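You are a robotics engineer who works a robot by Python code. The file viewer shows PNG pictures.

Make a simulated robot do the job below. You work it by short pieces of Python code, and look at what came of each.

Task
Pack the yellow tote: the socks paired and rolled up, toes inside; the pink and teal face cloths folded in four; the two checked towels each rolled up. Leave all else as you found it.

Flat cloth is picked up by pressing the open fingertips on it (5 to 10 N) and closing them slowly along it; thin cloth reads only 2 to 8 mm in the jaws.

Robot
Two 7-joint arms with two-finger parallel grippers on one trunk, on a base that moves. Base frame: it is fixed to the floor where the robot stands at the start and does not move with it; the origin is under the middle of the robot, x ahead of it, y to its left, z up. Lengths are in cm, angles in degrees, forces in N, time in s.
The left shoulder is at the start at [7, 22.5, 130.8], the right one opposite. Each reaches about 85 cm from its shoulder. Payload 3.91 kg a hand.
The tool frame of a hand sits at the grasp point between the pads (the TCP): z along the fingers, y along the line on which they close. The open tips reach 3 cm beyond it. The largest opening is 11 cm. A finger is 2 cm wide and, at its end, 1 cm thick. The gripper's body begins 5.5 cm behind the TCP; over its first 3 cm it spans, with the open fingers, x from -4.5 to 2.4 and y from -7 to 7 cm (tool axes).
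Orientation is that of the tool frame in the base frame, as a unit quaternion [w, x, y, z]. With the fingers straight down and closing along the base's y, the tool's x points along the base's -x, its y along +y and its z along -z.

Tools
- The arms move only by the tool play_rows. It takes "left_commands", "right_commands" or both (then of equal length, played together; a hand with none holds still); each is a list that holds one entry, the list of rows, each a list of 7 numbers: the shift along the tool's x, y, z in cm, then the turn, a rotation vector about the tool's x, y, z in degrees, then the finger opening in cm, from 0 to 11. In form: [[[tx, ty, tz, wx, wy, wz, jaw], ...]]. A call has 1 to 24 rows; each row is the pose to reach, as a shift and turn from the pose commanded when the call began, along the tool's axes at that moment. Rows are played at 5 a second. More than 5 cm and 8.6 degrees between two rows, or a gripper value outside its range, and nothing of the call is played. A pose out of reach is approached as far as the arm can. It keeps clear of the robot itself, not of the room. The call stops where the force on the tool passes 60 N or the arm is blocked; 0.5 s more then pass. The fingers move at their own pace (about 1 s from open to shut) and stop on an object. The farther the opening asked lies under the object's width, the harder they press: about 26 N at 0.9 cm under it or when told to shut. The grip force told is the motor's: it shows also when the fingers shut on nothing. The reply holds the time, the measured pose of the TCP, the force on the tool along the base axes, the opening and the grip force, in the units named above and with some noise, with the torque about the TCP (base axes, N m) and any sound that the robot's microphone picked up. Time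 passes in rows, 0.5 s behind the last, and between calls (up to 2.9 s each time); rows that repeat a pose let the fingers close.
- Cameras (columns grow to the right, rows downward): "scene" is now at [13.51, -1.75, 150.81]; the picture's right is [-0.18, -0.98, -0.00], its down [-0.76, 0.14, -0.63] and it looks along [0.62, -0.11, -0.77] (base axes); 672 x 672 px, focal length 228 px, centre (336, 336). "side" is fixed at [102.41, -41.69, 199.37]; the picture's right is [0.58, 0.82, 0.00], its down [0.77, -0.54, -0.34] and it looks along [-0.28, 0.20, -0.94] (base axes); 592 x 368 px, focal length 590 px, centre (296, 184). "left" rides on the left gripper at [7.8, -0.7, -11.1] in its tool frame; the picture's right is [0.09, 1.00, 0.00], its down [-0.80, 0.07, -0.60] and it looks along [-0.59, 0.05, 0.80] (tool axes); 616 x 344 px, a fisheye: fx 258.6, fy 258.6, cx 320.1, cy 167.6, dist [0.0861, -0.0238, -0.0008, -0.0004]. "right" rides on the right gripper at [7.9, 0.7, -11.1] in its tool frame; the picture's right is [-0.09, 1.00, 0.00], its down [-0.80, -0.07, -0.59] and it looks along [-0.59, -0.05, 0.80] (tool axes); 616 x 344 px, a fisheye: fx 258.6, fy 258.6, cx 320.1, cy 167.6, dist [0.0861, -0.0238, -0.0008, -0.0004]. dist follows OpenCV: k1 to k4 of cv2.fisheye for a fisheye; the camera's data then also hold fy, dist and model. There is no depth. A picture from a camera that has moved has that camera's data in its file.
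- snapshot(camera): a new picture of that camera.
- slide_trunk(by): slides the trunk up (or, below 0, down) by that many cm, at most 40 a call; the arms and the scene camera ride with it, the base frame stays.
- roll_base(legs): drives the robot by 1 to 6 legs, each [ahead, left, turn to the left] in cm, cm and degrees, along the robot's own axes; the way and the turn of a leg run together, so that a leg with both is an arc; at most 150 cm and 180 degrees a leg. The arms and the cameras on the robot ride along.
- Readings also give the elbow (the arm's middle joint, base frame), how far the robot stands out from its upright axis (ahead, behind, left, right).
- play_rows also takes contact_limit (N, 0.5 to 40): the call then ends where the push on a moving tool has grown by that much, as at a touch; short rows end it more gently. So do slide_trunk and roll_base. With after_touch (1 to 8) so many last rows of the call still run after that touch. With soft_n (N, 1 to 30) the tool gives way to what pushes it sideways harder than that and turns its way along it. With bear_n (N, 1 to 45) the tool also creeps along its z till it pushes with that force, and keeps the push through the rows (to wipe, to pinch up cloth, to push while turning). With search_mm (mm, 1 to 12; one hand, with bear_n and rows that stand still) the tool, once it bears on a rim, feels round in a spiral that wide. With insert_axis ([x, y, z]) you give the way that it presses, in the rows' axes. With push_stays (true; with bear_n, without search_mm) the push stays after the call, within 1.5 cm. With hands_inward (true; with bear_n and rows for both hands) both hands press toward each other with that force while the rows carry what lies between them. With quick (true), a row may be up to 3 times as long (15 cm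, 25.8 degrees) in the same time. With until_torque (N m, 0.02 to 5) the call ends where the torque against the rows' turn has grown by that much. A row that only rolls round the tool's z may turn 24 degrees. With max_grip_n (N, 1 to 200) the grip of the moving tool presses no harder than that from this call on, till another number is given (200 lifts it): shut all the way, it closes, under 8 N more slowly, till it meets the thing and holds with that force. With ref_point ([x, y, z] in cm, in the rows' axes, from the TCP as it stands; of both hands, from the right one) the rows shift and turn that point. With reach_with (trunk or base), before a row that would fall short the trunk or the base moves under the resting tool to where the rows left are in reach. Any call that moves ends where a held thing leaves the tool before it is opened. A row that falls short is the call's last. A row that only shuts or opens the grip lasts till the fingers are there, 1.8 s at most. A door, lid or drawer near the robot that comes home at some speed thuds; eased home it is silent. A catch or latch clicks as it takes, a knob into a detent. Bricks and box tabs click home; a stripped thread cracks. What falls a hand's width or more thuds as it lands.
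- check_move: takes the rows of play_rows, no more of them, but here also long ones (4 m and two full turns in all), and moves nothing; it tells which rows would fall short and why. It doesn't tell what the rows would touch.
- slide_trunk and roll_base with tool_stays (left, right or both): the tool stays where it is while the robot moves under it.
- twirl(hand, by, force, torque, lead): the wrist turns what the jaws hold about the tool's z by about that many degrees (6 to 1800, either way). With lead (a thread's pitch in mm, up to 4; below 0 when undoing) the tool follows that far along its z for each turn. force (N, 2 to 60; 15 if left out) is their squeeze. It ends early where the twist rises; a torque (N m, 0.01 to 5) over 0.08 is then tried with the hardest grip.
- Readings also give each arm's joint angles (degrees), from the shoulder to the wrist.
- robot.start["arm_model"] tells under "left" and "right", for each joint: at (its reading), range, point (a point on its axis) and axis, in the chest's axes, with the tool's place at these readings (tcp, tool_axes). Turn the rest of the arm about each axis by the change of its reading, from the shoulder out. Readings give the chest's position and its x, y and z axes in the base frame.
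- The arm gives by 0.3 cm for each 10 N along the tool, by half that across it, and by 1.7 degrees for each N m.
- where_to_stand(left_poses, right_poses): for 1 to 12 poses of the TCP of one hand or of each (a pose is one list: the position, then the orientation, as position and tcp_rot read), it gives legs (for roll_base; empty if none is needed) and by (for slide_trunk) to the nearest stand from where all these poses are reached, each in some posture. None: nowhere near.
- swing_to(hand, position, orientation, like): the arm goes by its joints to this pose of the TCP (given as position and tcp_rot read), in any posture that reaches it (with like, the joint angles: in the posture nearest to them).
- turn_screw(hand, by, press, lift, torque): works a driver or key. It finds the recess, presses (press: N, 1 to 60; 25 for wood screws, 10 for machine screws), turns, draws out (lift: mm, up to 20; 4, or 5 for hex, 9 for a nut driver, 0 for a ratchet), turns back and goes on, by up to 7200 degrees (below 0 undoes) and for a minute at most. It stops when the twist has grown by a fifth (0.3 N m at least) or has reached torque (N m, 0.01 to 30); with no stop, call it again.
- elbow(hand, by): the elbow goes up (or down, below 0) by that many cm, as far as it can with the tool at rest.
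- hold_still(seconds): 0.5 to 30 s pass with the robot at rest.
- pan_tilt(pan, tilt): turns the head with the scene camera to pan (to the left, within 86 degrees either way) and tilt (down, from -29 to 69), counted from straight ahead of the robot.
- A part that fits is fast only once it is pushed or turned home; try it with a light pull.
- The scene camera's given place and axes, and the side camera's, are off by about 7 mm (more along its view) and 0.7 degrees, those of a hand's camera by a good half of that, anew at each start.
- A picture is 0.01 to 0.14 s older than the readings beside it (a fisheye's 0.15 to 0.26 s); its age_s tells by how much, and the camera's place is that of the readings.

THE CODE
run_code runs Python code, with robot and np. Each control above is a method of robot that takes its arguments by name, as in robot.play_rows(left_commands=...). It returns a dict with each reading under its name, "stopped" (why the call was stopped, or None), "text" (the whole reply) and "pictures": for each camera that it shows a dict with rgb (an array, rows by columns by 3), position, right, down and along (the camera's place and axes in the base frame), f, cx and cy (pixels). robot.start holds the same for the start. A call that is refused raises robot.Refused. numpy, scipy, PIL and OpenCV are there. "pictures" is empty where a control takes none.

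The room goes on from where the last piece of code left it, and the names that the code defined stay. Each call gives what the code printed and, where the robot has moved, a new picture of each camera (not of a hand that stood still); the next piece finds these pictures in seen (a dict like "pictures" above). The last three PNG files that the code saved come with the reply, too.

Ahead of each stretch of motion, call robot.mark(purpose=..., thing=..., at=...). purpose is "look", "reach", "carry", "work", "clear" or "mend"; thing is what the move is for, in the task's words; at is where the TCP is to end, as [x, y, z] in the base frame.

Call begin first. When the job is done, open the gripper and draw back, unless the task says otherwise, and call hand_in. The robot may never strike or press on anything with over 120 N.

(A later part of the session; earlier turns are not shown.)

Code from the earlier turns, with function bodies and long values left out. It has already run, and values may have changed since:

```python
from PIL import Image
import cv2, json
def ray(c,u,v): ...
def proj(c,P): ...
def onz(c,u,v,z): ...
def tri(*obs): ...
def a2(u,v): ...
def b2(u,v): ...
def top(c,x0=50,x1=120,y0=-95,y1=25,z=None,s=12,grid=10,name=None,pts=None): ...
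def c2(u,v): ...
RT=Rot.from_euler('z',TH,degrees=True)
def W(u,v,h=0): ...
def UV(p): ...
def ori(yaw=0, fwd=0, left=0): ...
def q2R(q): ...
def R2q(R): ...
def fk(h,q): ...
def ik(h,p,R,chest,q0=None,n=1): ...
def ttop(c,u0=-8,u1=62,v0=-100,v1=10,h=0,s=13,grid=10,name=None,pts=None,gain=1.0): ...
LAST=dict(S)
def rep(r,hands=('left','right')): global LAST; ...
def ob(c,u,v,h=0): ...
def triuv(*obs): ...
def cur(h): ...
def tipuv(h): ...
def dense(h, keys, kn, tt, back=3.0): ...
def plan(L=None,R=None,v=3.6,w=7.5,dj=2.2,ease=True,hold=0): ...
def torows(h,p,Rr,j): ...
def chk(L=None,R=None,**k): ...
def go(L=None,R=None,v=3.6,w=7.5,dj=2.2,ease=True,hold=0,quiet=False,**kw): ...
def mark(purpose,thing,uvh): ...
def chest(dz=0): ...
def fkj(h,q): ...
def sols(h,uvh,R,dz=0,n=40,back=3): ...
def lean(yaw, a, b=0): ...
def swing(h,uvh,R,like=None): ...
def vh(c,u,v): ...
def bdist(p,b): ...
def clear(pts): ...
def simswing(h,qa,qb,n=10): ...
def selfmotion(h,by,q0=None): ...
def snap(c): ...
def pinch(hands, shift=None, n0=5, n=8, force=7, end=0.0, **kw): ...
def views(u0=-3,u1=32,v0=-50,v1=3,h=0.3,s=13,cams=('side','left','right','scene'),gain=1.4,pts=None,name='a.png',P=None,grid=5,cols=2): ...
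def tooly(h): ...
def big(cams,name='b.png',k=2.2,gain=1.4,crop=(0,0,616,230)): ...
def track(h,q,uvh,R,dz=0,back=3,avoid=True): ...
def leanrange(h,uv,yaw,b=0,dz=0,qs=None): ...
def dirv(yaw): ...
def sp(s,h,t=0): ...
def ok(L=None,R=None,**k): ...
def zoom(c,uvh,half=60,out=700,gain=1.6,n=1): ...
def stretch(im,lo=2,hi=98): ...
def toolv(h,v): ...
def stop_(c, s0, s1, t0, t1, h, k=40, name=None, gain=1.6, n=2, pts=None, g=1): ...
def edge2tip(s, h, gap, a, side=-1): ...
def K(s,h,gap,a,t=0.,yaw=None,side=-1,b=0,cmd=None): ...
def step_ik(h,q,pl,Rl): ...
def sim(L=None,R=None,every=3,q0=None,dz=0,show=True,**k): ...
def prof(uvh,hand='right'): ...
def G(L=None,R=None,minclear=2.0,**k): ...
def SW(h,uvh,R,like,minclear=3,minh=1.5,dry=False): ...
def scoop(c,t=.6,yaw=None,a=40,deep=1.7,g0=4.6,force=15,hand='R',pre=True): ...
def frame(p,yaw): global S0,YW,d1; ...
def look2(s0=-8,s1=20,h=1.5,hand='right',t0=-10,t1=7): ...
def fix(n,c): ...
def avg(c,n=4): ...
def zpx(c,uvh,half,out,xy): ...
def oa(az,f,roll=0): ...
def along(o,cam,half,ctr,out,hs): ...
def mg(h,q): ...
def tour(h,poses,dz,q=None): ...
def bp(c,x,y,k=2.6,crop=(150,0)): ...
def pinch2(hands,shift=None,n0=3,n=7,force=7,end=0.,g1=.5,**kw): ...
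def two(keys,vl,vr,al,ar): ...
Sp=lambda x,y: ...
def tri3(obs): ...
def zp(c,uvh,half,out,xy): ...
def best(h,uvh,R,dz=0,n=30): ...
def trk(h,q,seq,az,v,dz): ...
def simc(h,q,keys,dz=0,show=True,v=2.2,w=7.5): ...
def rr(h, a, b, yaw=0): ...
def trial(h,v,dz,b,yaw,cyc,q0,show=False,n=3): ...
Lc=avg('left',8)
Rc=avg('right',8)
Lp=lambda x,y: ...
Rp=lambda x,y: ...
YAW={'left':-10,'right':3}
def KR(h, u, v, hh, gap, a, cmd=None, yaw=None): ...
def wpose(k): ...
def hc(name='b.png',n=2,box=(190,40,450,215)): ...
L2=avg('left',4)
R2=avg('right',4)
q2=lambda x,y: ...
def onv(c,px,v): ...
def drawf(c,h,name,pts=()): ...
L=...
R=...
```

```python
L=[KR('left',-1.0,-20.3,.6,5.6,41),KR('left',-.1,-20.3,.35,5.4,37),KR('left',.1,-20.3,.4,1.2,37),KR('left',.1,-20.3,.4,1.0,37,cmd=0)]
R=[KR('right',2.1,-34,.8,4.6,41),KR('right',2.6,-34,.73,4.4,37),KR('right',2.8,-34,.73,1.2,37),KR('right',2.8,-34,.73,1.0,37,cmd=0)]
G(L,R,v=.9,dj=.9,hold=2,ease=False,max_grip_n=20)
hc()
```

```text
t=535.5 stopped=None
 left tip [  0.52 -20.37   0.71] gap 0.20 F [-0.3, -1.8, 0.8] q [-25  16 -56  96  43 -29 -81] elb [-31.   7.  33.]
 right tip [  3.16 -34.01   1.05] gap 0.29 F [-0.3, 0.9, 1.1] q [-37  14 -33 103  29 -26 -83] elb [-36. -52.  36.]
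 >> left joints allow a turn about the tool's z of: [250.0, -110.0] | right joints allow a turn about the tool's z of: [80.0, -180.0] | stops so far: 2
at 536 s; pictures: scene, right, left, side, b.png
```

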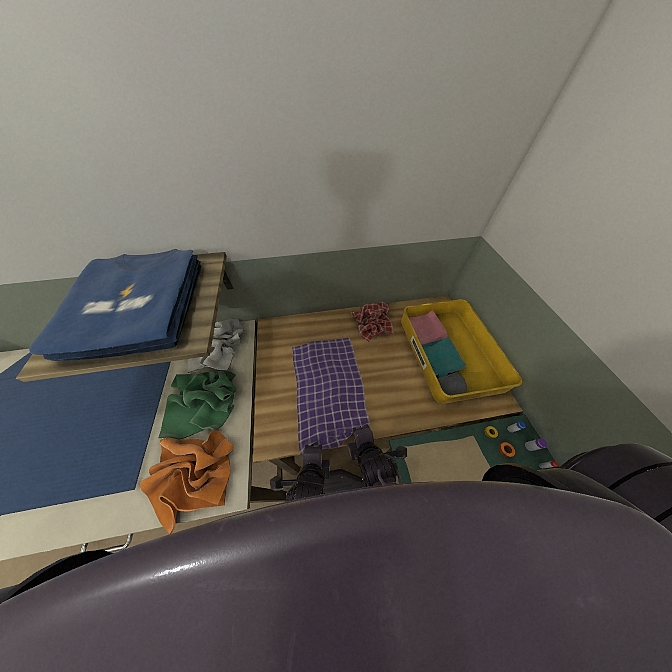

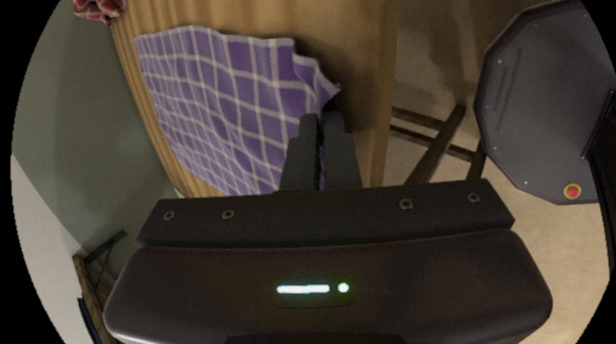

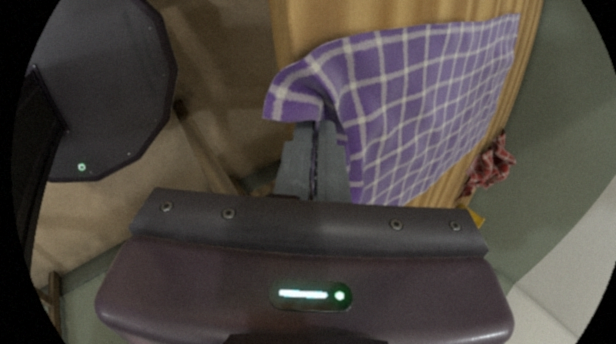

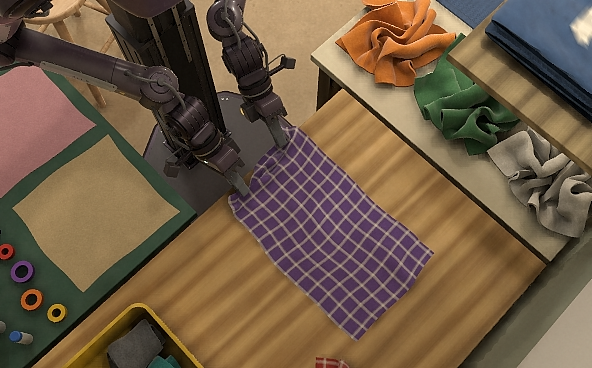

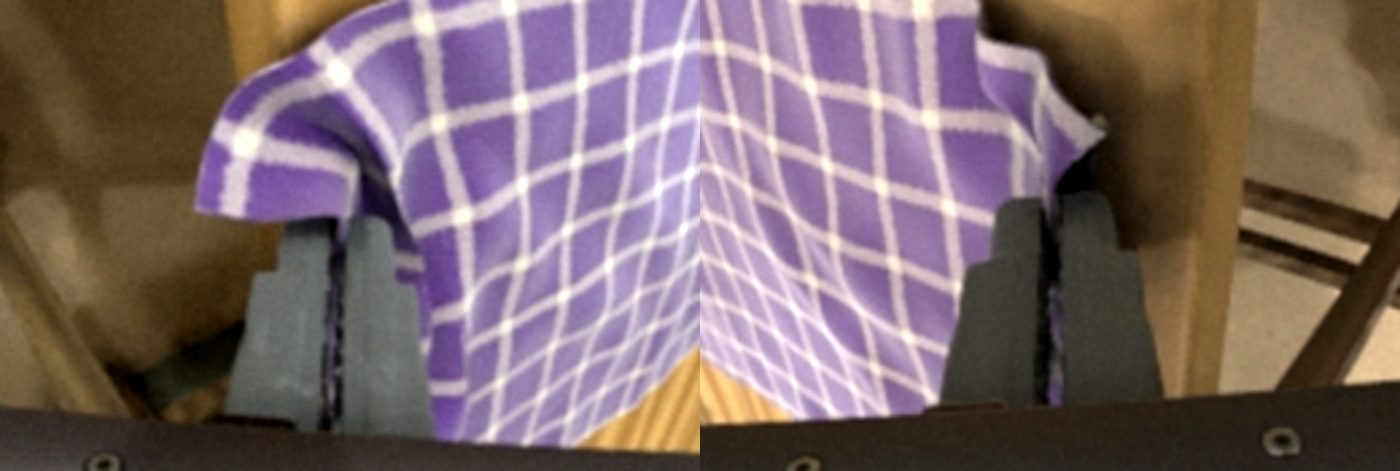

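```python
def KT(h,u,v,hh,a,j=0): return ((u,v,hh),rr(h,a,0,YAW[h]),j)
L=[KT('left',u,-20.3,hh,a) for u,hh,a in ((.2,3.3,30),(2.4,4.7,12),(5.3,3.4,-6),(6.9,1.5,-15))]
R=[KT('right',u,-34,hh,a) for u,hh,a in ((3.3,2.5,30),(4.8,3.4,12),(6.5,2.7,-6),(7.7,1.5,-15))]
print(ok(L,R,v=1.6,w=6));sim(L,R,v=1.6,w=6,every=2);
```

```text
11 rows: every row is in reach
l 0 err 0.0 [-25  16 -56  97  44 -32 -83] elb [-31.   7.  33.] (9.9, 'table', 4)
l 2 err 0.0 [-24  15 -55 104  46 -48 -90] elb [-31.   6.  33.] (13.6, 'table', 4)
l 4 err 0.0 [-17  10 -52 103  47 -67 -96] elb [-28.   4.  31.] (15.6, 'table', 4)
l 6 err 0.0 [-10   5 -48  97  46 -82 -98] elb [-24.   1.  31.] (15.8, 'table', 4)
l 8 err 0.0 [ -3  -2 -40  86  34 -92 -94] elb [-20.  -2.  30.] (14.4, 'table', 4)
l 10 err 1.9 [ -1  -2 -35  81   6 -93 -71] elb [-19.  -2.  30.] (12.9, 'table', 4)
left worst (9.9, 'table', 4)
r 0 err 0.0 [-37  14 -32 104  29 -29 -84] elb [-36. -51.  36.] (9.9, 'table', 4)
r 2 err 0.0 [-34  13 -31 109  28 -46 -87] elb [-35. -51.  35.] (12.7, 'table', 4)
r 4 err 0.0 [-27  10 -28 108  26 -64 -89] elb [-32. -49.  33.] (14.3, 'table', 4)
r 6 err 0.0 [-19   6 -25 103  24 -79 -91] elb [-28. -47.  32.] (14.7, 'table', 4)
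r 8 err 0.0 [-10   1 -22  93  22 -91 -93] elb [-23. -45.  31.] (13.8, 'table', 4)
r 10 err 0.0 [ -4  -1 -20  84  21 -96 -93] elb [-20. -43.  30.] (12.4, 'table', 4)
right worst (9.9, 'table', 4)
at 536 s; pictures: scene, side
```

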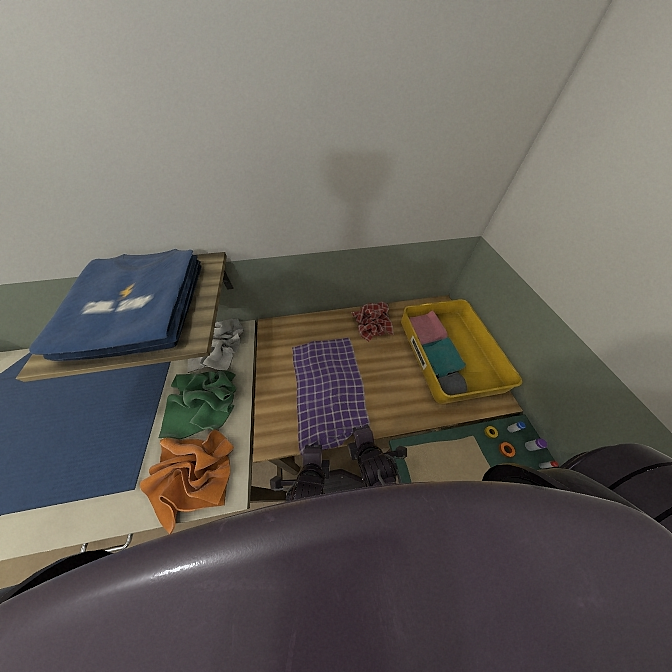

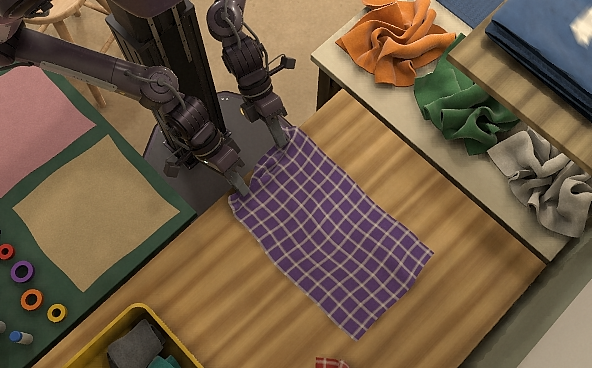

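```python
def KT(h,u,v,hh,a,j=0,b=0): return ((u,v,hh),rr(h,a,b,YAW[h]),j)
for bb in (3,5,7):
    L=[KT('left',u,-20.3,hh,a,0,bb*f) for u,hh,a,f in ((.2,3.3,30,.3),(2.4,4.7,12,.7),(5.3,3.4,-6,1),(6.9,1.5,-15,1))]
    print(bb);sim(L,None,v=1.6,w=6,every=2)
```

```text
3
l 0 err 0.0 [-25  16 -56  98  43 -32 -82] elb [-31.   7.  33.] (9.9, 'table', 4)
l 2 err 0.0 [-24  16 -54 105  43 -49 -88] elb [-31.   7.  33.] (13.6, 'table', 4)
l 4 err 0.0 [-19  11 -49 105  40 -67 -91] elb [-29.   4.  32.] (15.6, 'table', 4)
l 6 err 0.0 [-13   4 -42  99  35 -81 -94] elb [-25.   1.  31.] (15.8, 'table', 4)
l 8 err 0.4 [ -7  -2 -31  89   4 -91 -73] elb [-22.  -2.  30.] (14.4, 'table', 4)
l 10 err 2.5 [ -3  -2 -32  83   1 -92 -69] elb [-20.  -2.  30.] (12.9, 'table', 4)
left worst (9.9, 'table', 4)
5
l 0 err 0.0 [-25  16 -56  98  43 -32 -82] elb [-31.   7.  33.] (9.9, 'table', 4)
l 2 err 0.0 [-24  16 -53 105  41 -49 -86] elb [-31.   7.  33.] (13.6, 'table', 4)
l 4 err 0.0 [-20  11 -47 106  35 -66 -88] elb [-29.   5.  32.] (15.6, 'table', 4)
l 6 err 0.0 [-15   3 -39 100  29 -80 -91] elb [-26.   1.  31.] (15.7, 'table', 4)
l 8 err 0.9 [ -8  -2 -29  90  -2 -90 -69] elb [-23.  -2.  30.] (14.4, 'table', 4)
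l 10 err 2.9 [ -3  -2 -27  83 -20 -89 -52] elb [-20.  -2.  30.] (12.5, 'table', 4)
left worst (9.9, 'table', 4)
7
l 0 err 0.0 [-25  17 -56  98  43 -32 -82] elb [-31.   7.  33.] (9.9, 'table', 4)
l 2 err 0.0 [-24  17 -53 106  39 -49 -85] elb [-31.   7.  33.] (13.6, 'table', 4)
l 4 err 0.0 [-22  11 -44 107  29 -66 -85] elb [-30.   5.  32.] (15.6, 'table', 4)
l 6 err 0.0 [-17   2 -35 101  22 -80 -88] elb [-27.   0.  31.] (15.7, 'table', 4)
l 8 err 3.7 [  1  -2 -15  79 -75 -87 -10] elb [-18.  -1.  30.] (9.6, 'Lshelf', 3)
l 10 err 0.0 [ 13  -5 -16  61 -84 -83   1] elb [-11.  -3.  32.] (9.6, 'Lshelf', 3)
left worst (9.6, 'Lshelf', 3)
at 536 s; pictures: none, as the robot has not moved
```

```python
L=[KT('left',u,-20.3,hh,a,0,bb) for u,hh,a,bb in ((.2,3.3,30,0),(2.4,4.7,13,-1),(5.3,3.4,-3,-2),(6.9,1.5,-10,-2))]
R=[KT('right',u,-34,hh,a,0,bb) for u,hh,a,bb in ((3.3,2.5,30,0),(4.8,3.4,12,0),(6.5,2.7,-6,0),(7.7,1.5,-14,0))]
print(sim(L,R,v=1.6,w=6,show=False))
mark('work','purple checked towel: roll',(7.3,-27,1.5))
G(L,R,v=1.6,w=6)
hc(box=(170,0,470,200))
views(-4,20,-44,-10,h=0.8,s=20,name='a.png',cams=('side','scene'))
```

```text
{'left': (array([ -0.72112969,  -1.5       , -33.4657815 ,  81.25121872,
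        -4.50701511, -91.26872093, -62.31882803]), (9.9, 'table', 4), np.float64(0.3)), 'right': (array([ -4.44948732,  -1.14862102, -20.10115787,  84.83131291,
        20.78538438, -94.8314892 , -93.43375944]), (9.9, 'table', 4), np.float64(0.0))}
t=538.2 stopped=None
 left tip [  6.95 -20.31   1.57] gap 0.20 F [0.3, 0.4, 2.8] q [   1   -4  -42   78   44  -91 -102] elb [-18.  -4.  31.]
 right tip [  7.72 -33.97   1.51] gap 0.29 F [-1.0, 0.3, -0.2] q [ -5  -1 -21  86  21 -95 -93] elb [-20. -44.  30.]
 >> left joints allow a turn about the tool's z of: [180.0, -30.0] | right joints allow a turn about the tool's z of: [90.0, -160.0] | stops so far: 2
at 538 s; pictures: scene, right, left, side, b.png, a.png
```

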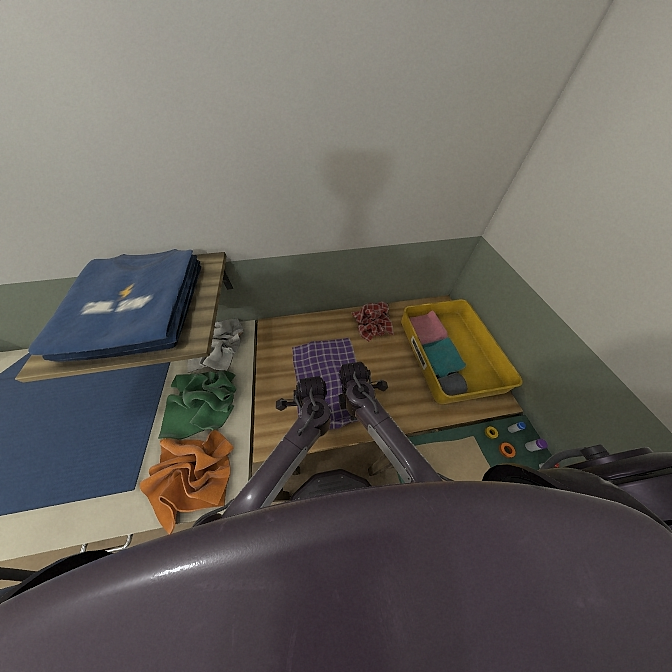

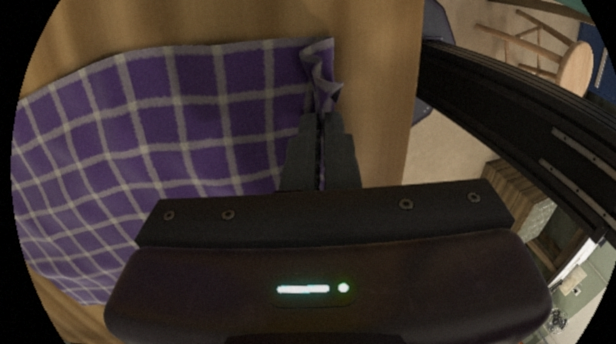

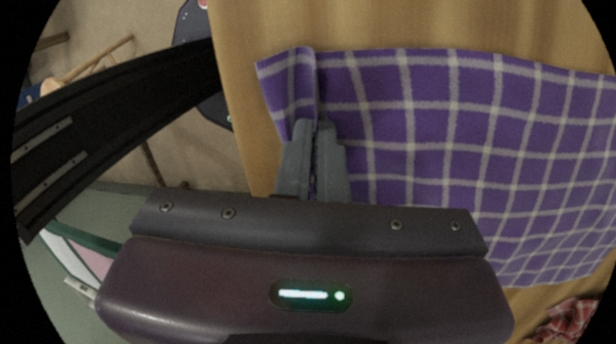

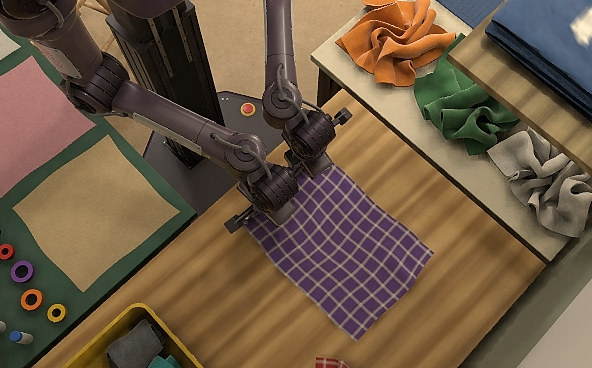

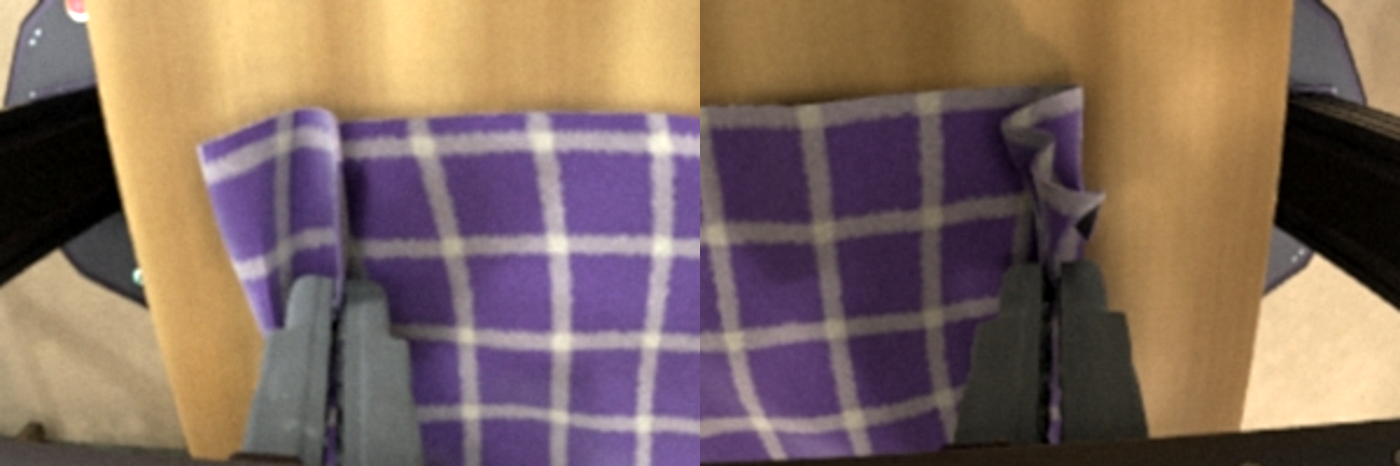

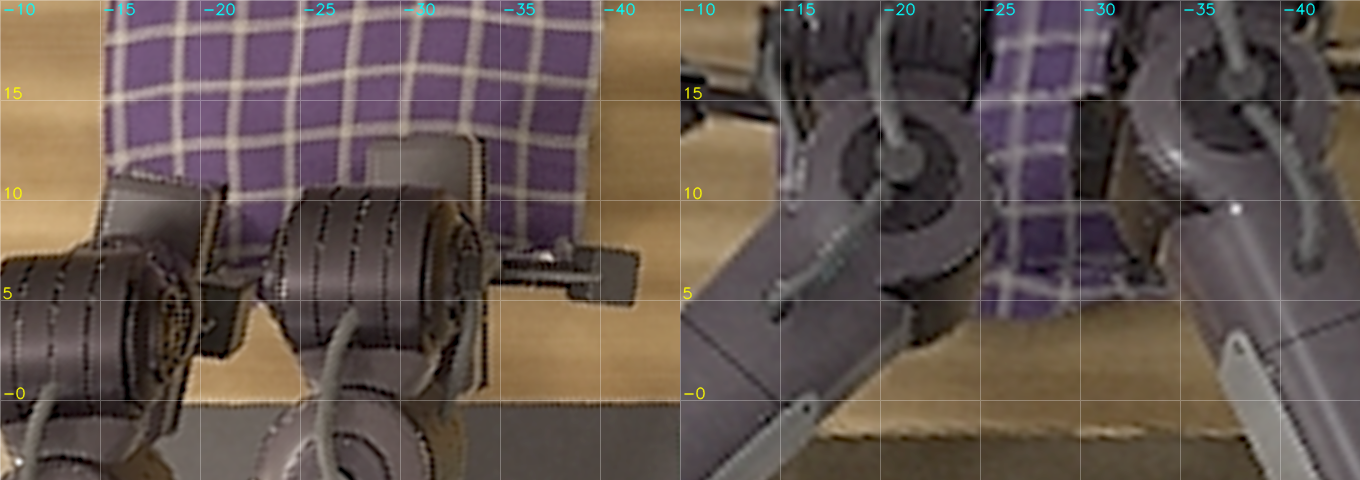

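```python
def KRb(h,u,v,hh,gap,a,cmd=None,b=0):
    k=KR(h,u,v,hh,gap,a,cmd);return (k[0],rr(h,a,b,YAW[h]),k[2])
L=[KRb('left',8,-20.3,1.25,.2,-10,0,-2),KRb('left',8.2,-20.3,1.3,1.8,-8,None,-2),KRb('left',10,-20.3,1.1,2.6,-3,None,-2),KRb('left',9.6,-20,5,3.4,5,None,-1),KRb('left',3,-19.6,5.2,4.2,22)]
R=[KRb('right',8.7,-34,1.3,.3,-14,0),KRb('right',8.9,-34,1.4,1.8,-10),KRb('right',10.6,-34,1.2,2.6,-3),KRb('right',10.2,-34.2,5,3.4,5),KRb('right',4,-34.5,5.2,4.2,22)]
print(ok(L,R,v=1.5,dj=.9));print(sim(L,R,v=1.5,dj=.9,show=False))
G(L[:3],R[:3],v=1.0,dj=.8,quiet=True,ease=False)
G(L[3:],R[3:],v=2.2)
hc(box=(170,0,470,200))
views(-4,20,-44,-10,h=0.8,s=20,name='a.png',cams=('side','scene'))
```

```text
13 rows: every row is in reach
{'left': (array([-10.62290118,  19.34662148, -58.36330027, 106.0773467 ,
        39.50720291, -64.45448027, -78.46800148]), (12.5, 'table', 4), np.float64(0.0)), 'right': (array([-29.40206588,  13.98849844, -30.53285989, 113.21318732,
        28.49908781, -58.42275346, -87.64305182]), (12.3, 'table', 4), np.float64(0.1))}
t=543.2 stopped=None
 left tip [  4.81 -19.9    6.  ] gap 4.12 F [0.9, -2.8, 1.0] q [ -22    7  -46  106   46  -57 -101] elb [-30.   2.  32.]
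 right tip [  5.95 -34.36   6.01] gap 4.09 F [-0.3, 0.2, -1.1] q [-30  13 -31 113  31 -58 -91] elb [-33. -51.  34.]
 >> left joints allow a turn about the tool's z of: [270.0, -40.0] | right joints allow a turn about the tool's z of: [40.0, -250.0] | stops so far: 2
at 543 s; pictures: scene, right, left, side, b.png, a.png
```

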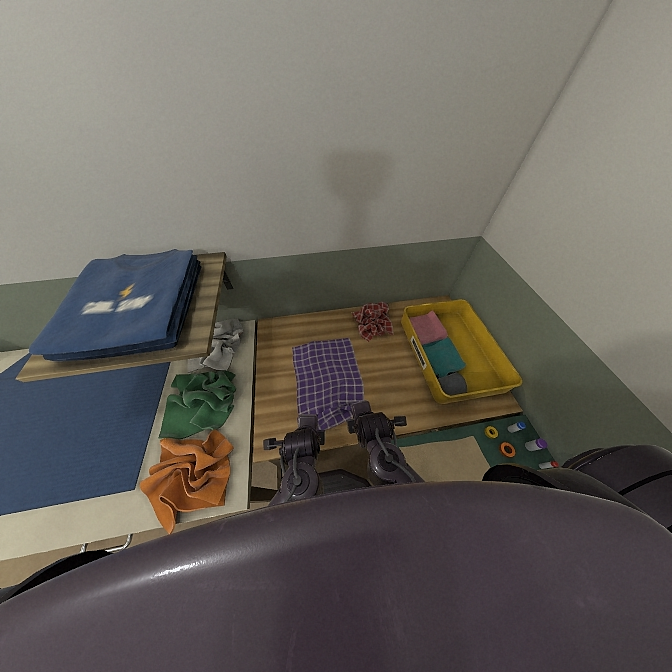

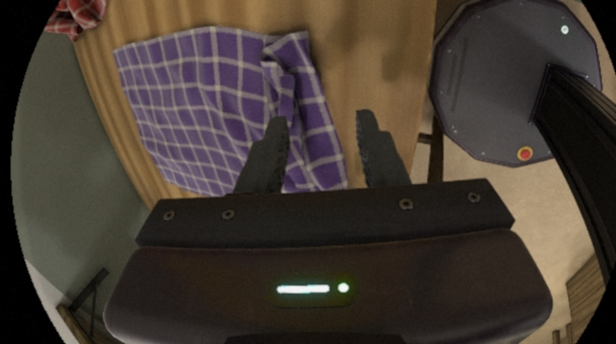

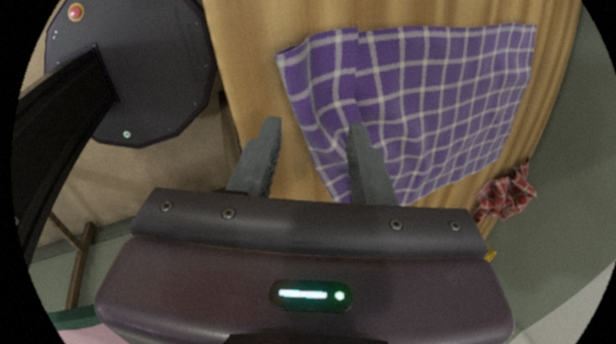

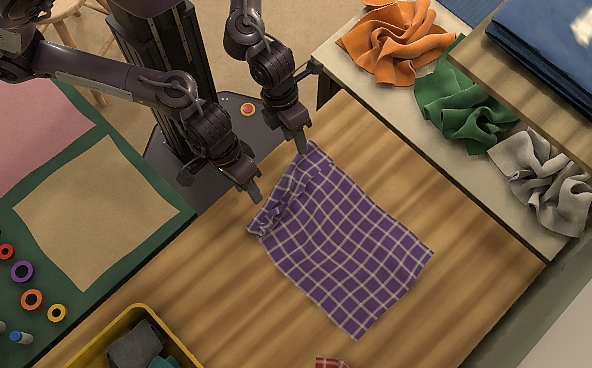

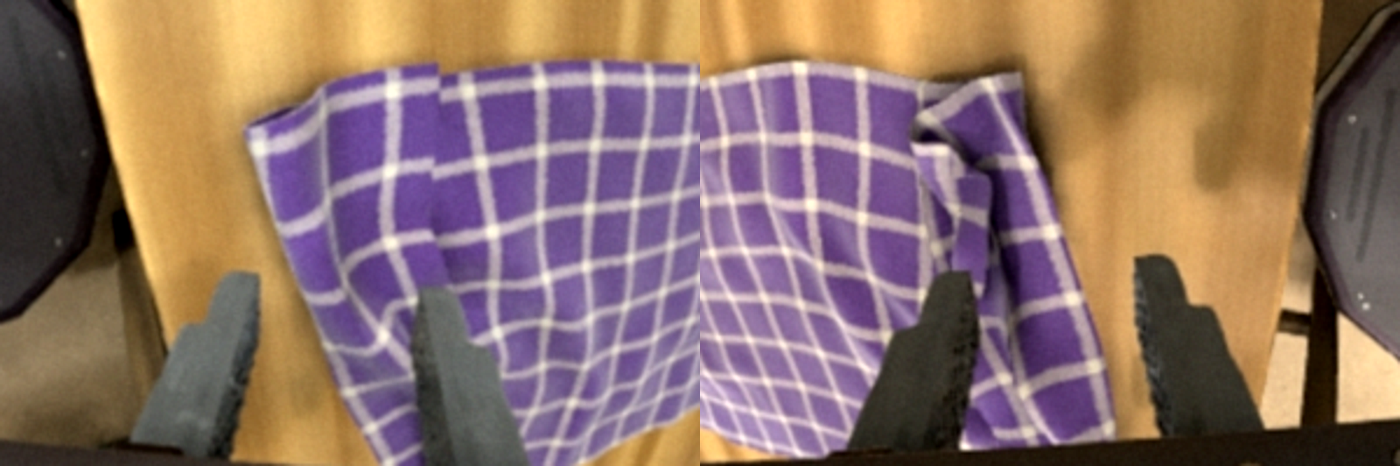

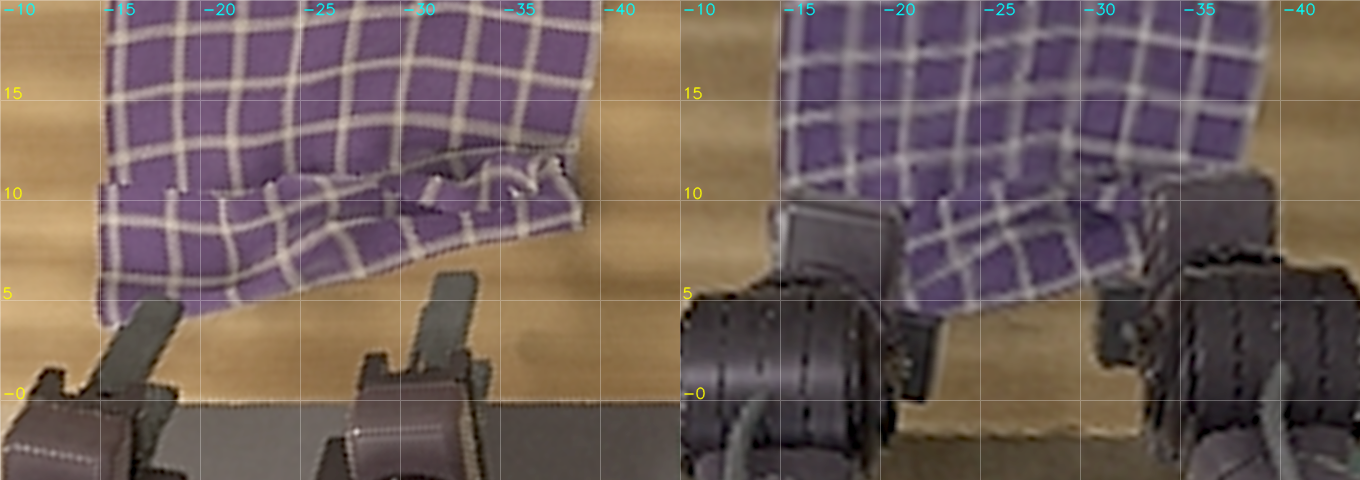

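```python
Lc=avg('left',8);Rc=avg('right',8);S=avg('side',8)
a=np.array(Image.fromarray(Lc['rgb'][10:210,250:400]).resize((675,900),Image.BICUBIC))
b=np.array(Image.fromarray(Rc['rgb'][10:210,230:380]).resize((675,900),Image.BICUBIC))
Image.fromarray(np.hstack([stretch(a),stretch(b)])).save('b.png')
Image.fromarray(stretch(ttop(S,0,18,-42,-12,0.8,45,50))).save('a.png')
Lp=lambda x,y:(250+(x+.5)/4.5-.5,10+(y+.5)/4.5-.5)
Rp=lambda x,y:(230+(x-675+.5)/4.5-.5,10+(y+.5)/4.5-.5)
Sp=lambda x,y:tuple(proj(S,W(18-(y+.5)/45,-12-(x+.5)/45,.8)))
print(UV(np.array(Lc['position'])),UV(np.array(Rc['position'])),UV(np.array(S['position'])))
```

```text
[  0.43059365 -11.10165254  18.86      ] [  0.37714644 -42.51722898  18.83      ] [ 39.97358754 -54.97186174 120.17      ]
at 543 s; pictures: b.png, a.png
```

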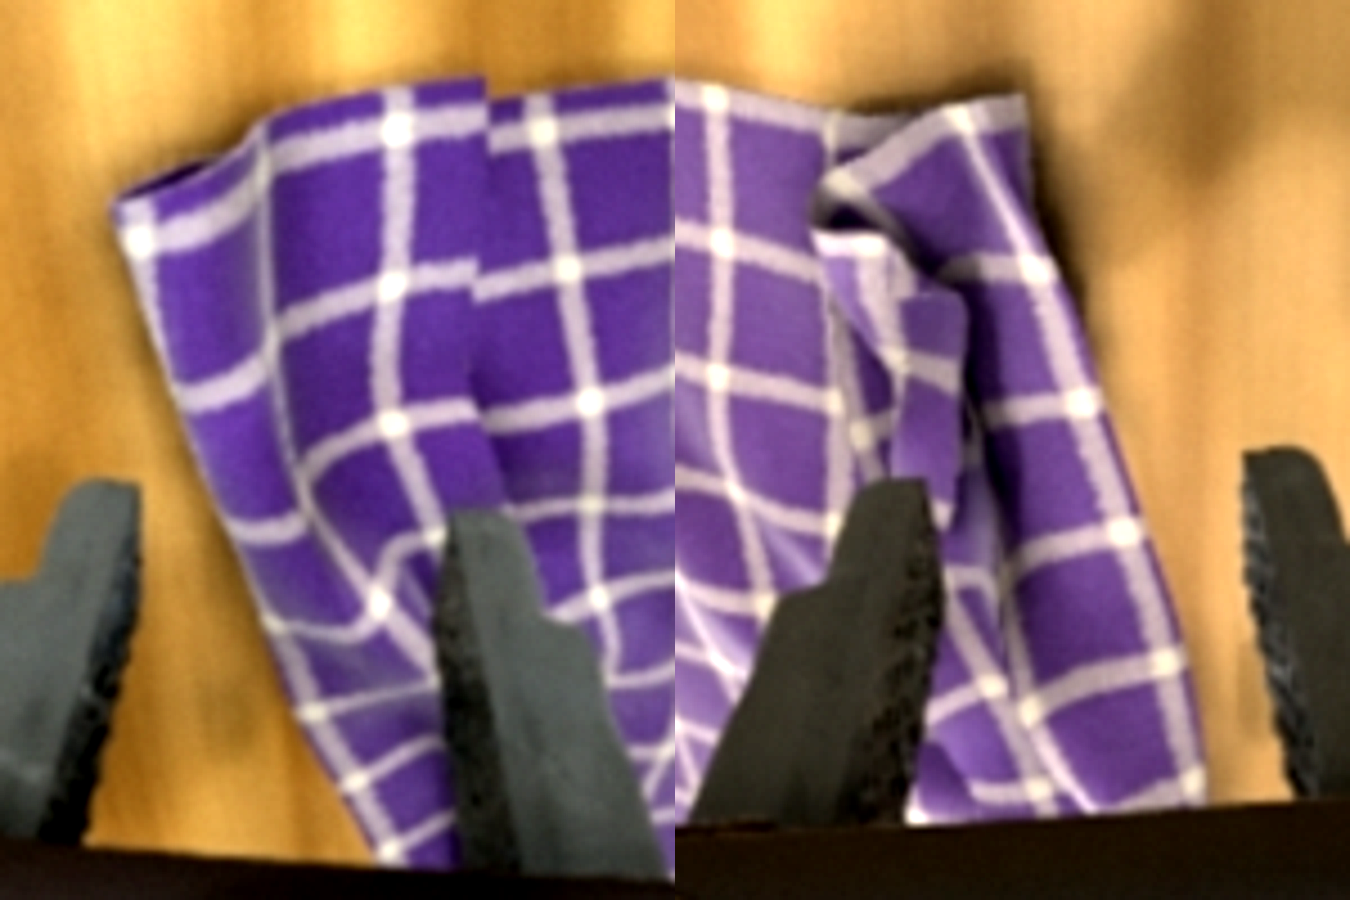

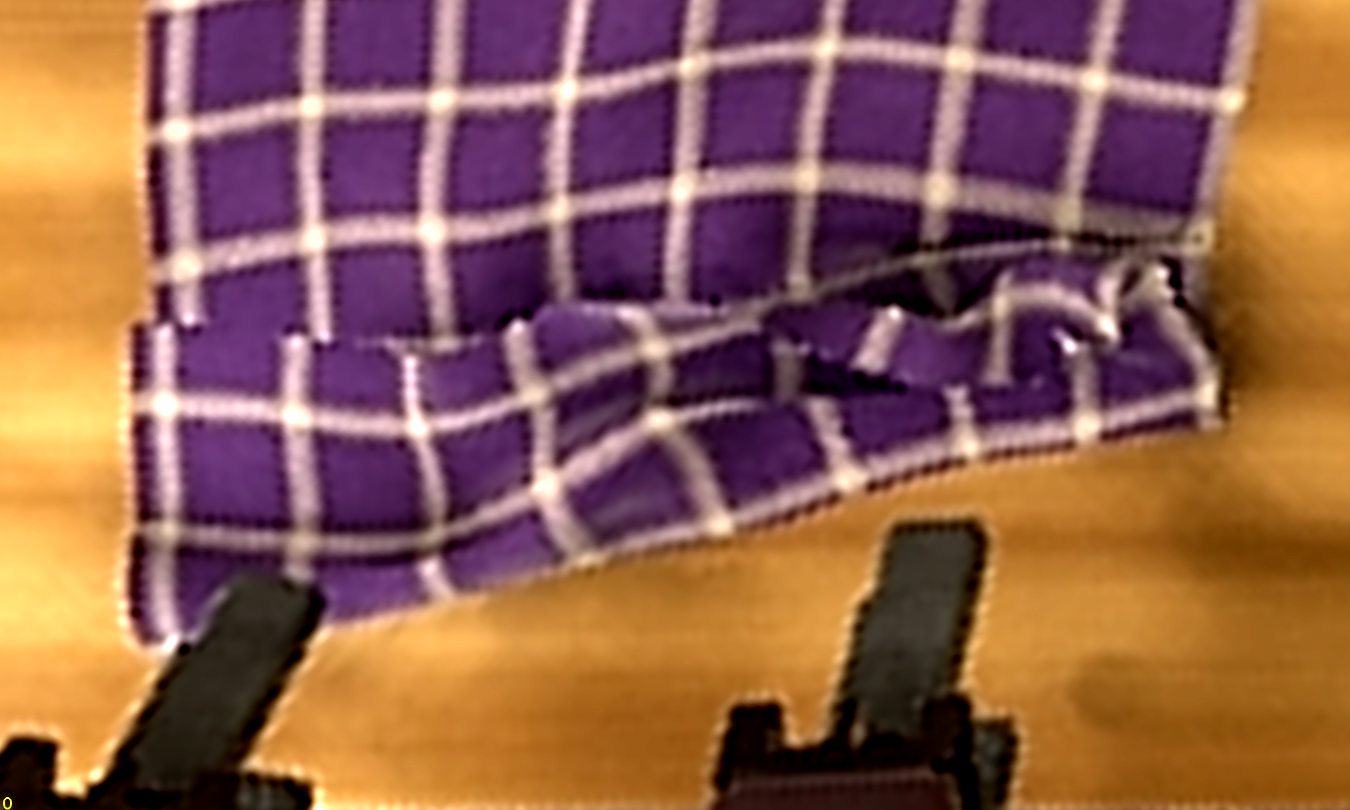

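```python
for k,l,s in (('A8',(398,128),(165,403)),('A7',(392,287),(295,415)),('A6',(395,423),(415,425)),('B8',(262,175),(165,532)),('B7',(272,340),(300,545)),('B6',(302,490),(432,537)),('B5',(380,605),(545,487)),('C6',(240,530),(445,595)),('C5',(272,625),(588,558)),('C4',(313,712),(720,527)),('F8',(541,130),(185,268)),('F7',(567,268),(314,238))):
    print(k,*tri3([(Lc,Lp(*l)),(S,Sp(*s))]))
for k,r,s in (('C0',(960,118),(1210,400)),('C1',(1037,268),(1087,427)),('C2',(1082,402),(965,440)),('C3',(1125,530),(848,478)),('C4',(1165,662),(720,527)),('F1',(835,262),(1070,215)),('F2',(835,403),(938,190)),('G1',(722,243),(1095,80)),('G2',(716,378),(960,60))):
    print(k,*tri3([(Rc,Rp(*r)),(S,Sp(*s))]))
```

```text
A8 [  8.9  -15.54   0.38] [0.02, 0.02]
A7 [  8.65 -18.42   0.37] [0.01, 0.01]
A6 [  8.51 -21.1    0.51] [0.06, 0.06]
B8 [  6.22 -15.78   1.08] [0.04, 0.04]
B7 [  6.02 -18.69   1.09] [0.09, 0.09]
B6 [  6.26 -21.65   1.2 ] [0.11, 0.11]
B5 [  7.49 -24.29   1.7 ] [0.1, 0.1]
C6 [  4.99 -22.01   1.37] [0.07, 0.07]
C5 [  5.6  -24.94   0.5 ] [0.11, 0.11]
C4 [  6.3  -27.79   0.26] [0.2, 0.2]
F8 [ 11.85 -15.94   0.16] [0.04, 0.04]
F7 [ 12.53 -18.77   0.08] [0.01, 0.01]
C0 [  9.4  -39.36   1.9 ] [0.32, 0.32]
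C1 [  8.62 -36.57   0.9 ] [0.4, 0.4]
C2 [ 8.190e+00 -3.374e+01  3.000e-02] [0.45, 0.45]
C3 [  7.37 -31.07  -0.12] [0.46, 0.46]
C4 [  6.4  -28.22   0.06] [0.48, 0.48]
F1 [ 13.19 -36.18   0.27] [0.49, 0.49]
F2 [ 13.75 -33.14   0.08] [0.44, 0.44]
G1 [ 1.611e+01 -3.657e+01  1.000e-02] [0.36, 0.36]
G2 [ 16.66 -33.62   0.29] [0.38, 0.38]
at 543 s; pictures: none, as the robot has not moved
```

```python
HS=('left','right')
def scoop2(c,v,a=36,deep=(1.6,1.6),g0=(4.4,4.4),force=12,hpre=2.6):
    h0=np.sin(np.radians(a))+.12;A={};B={}
    for i,h in enumerate(HS):
        A[h]=[KR(h,c[i]-2.0,v[i],hpre,g0[i],a-6),KR(h,c[i]-.7,v[i],h0,g0[i],a)]
        B[h]=[KR(h,c[i]+deep[i]*.55,v[i],h0,g0[i]-.7,a),KR(h,c[i]+deep[i],v[i],h0,1.3,a),KR(h,c[i]+deep[i],v[i],h0,1.1,a,cmd=0)]
    mark('reach','towel roll: rear bend',((c[0]+c[1])/2,(v[0]+v[1])/2,1))
    G(A['left'],A['right'],v=2.2,quiet=True)
    return G(B['left'],B['right'],v=.9,dj=.9,hold=2,max_grip_n=force,ease=False)
scoop2((4.3,8.0),(-19.5,-34.5),a=34,deep=(1.6,1.4))
hc(box=(170,0,470,200))
```

```text
t=551.0 stopped=None
 left tip [  6.36 -19.59   1.05] gap 0.26 F [1.2, -2.7, 1.1] q [-24   9 -44  96  34 -35 -88] elb [-31.   3.  32.]
 right tip [  9.8  -34.54   0.92] gap 0.00 F [-0.1, 1.1, -0.3] q [-28  11 -28  99  23 -36 -84] elb [-32. -50.  33.]
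 >> left joints allow a turn about the tool's z of: [250.0, -50.0] | right joints allow a turn about the tool's z of: [50.0, -230.0] | stops so far: 2
at 551 s; pictures: scene, right, left, side, b.png
```

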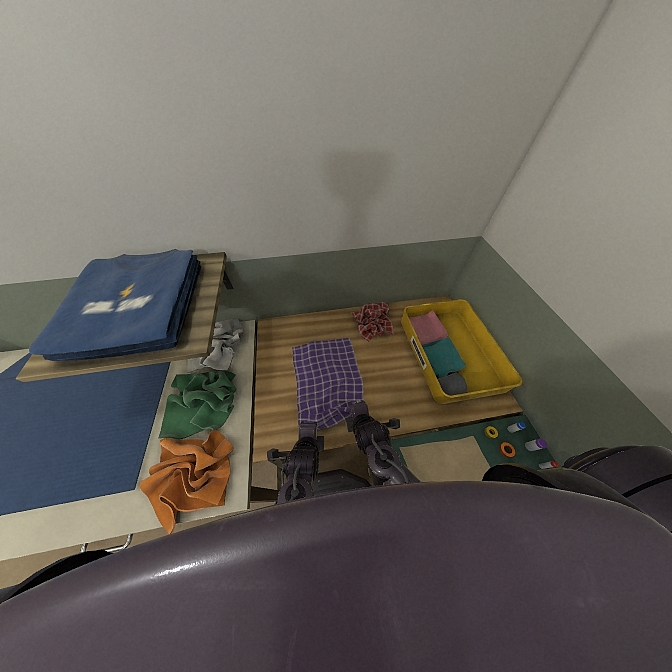

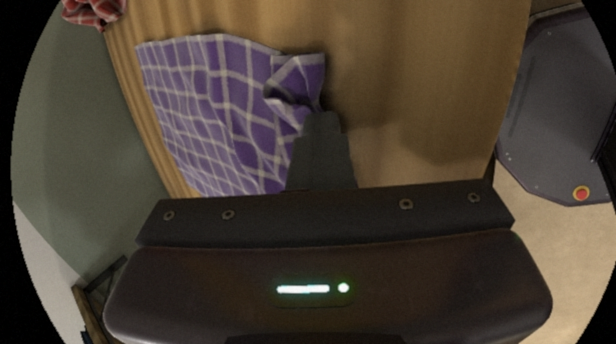

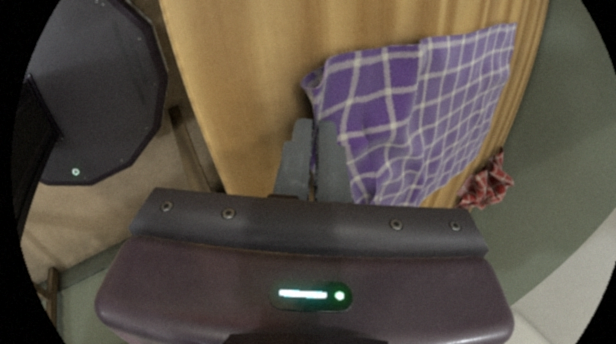

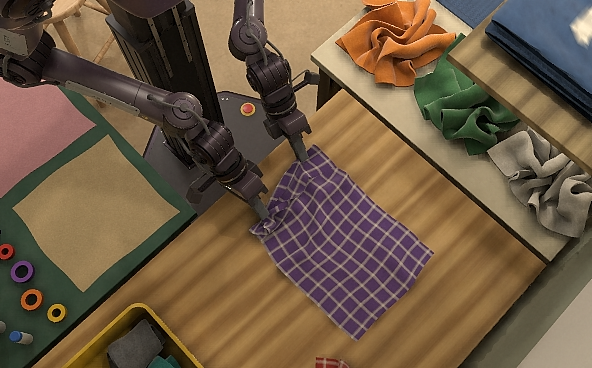

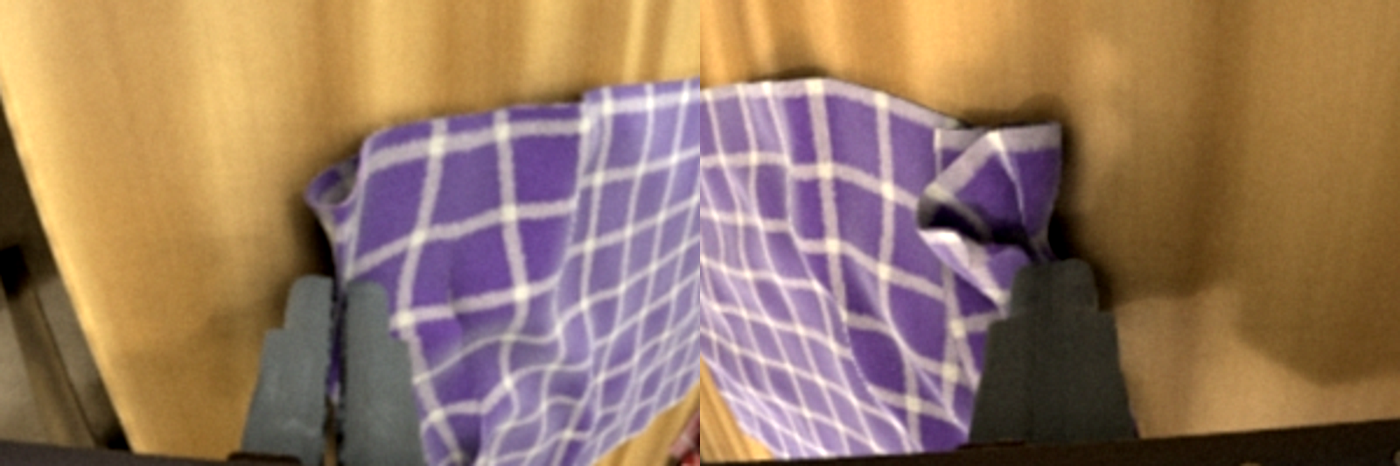

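```python
mark('mend','purple checked towel: rear bend',(10,-34.5,2))
G(R=[KR('right',8.0,-34.5,1.6,1.5,30),KR('right',7.6,-34.3,2.2,4.2,20)],v=1.5,dj=1.4)
Rc=avg('right',6);S=avg('side',6)
b=np.array(Image.fromarray(Rc['rgb'][10:210,220:400]).resize((810,900),Image.BICUBIC))
Image.fromarray(stretch(b)).save('b.png')
Image.fromarray(stretch(ttop(S,2,24,-42,-12,0.8,45,5))).save('a.png')
```

```text
t=552.3 stopped=None
 right tip [  9.64 -34.18   2.95] gap 4.23 F [-1.1, -1.2, 0.1] q [-23   8 -26 104  22 -58 -87] elb [-30. -48.  32.]
 >> right joints allow a turn about the tool's z of: [40.0, -250.0] | stops so far: 2
at 552 s; pictures: scene, right, side, b.png, a.png
```

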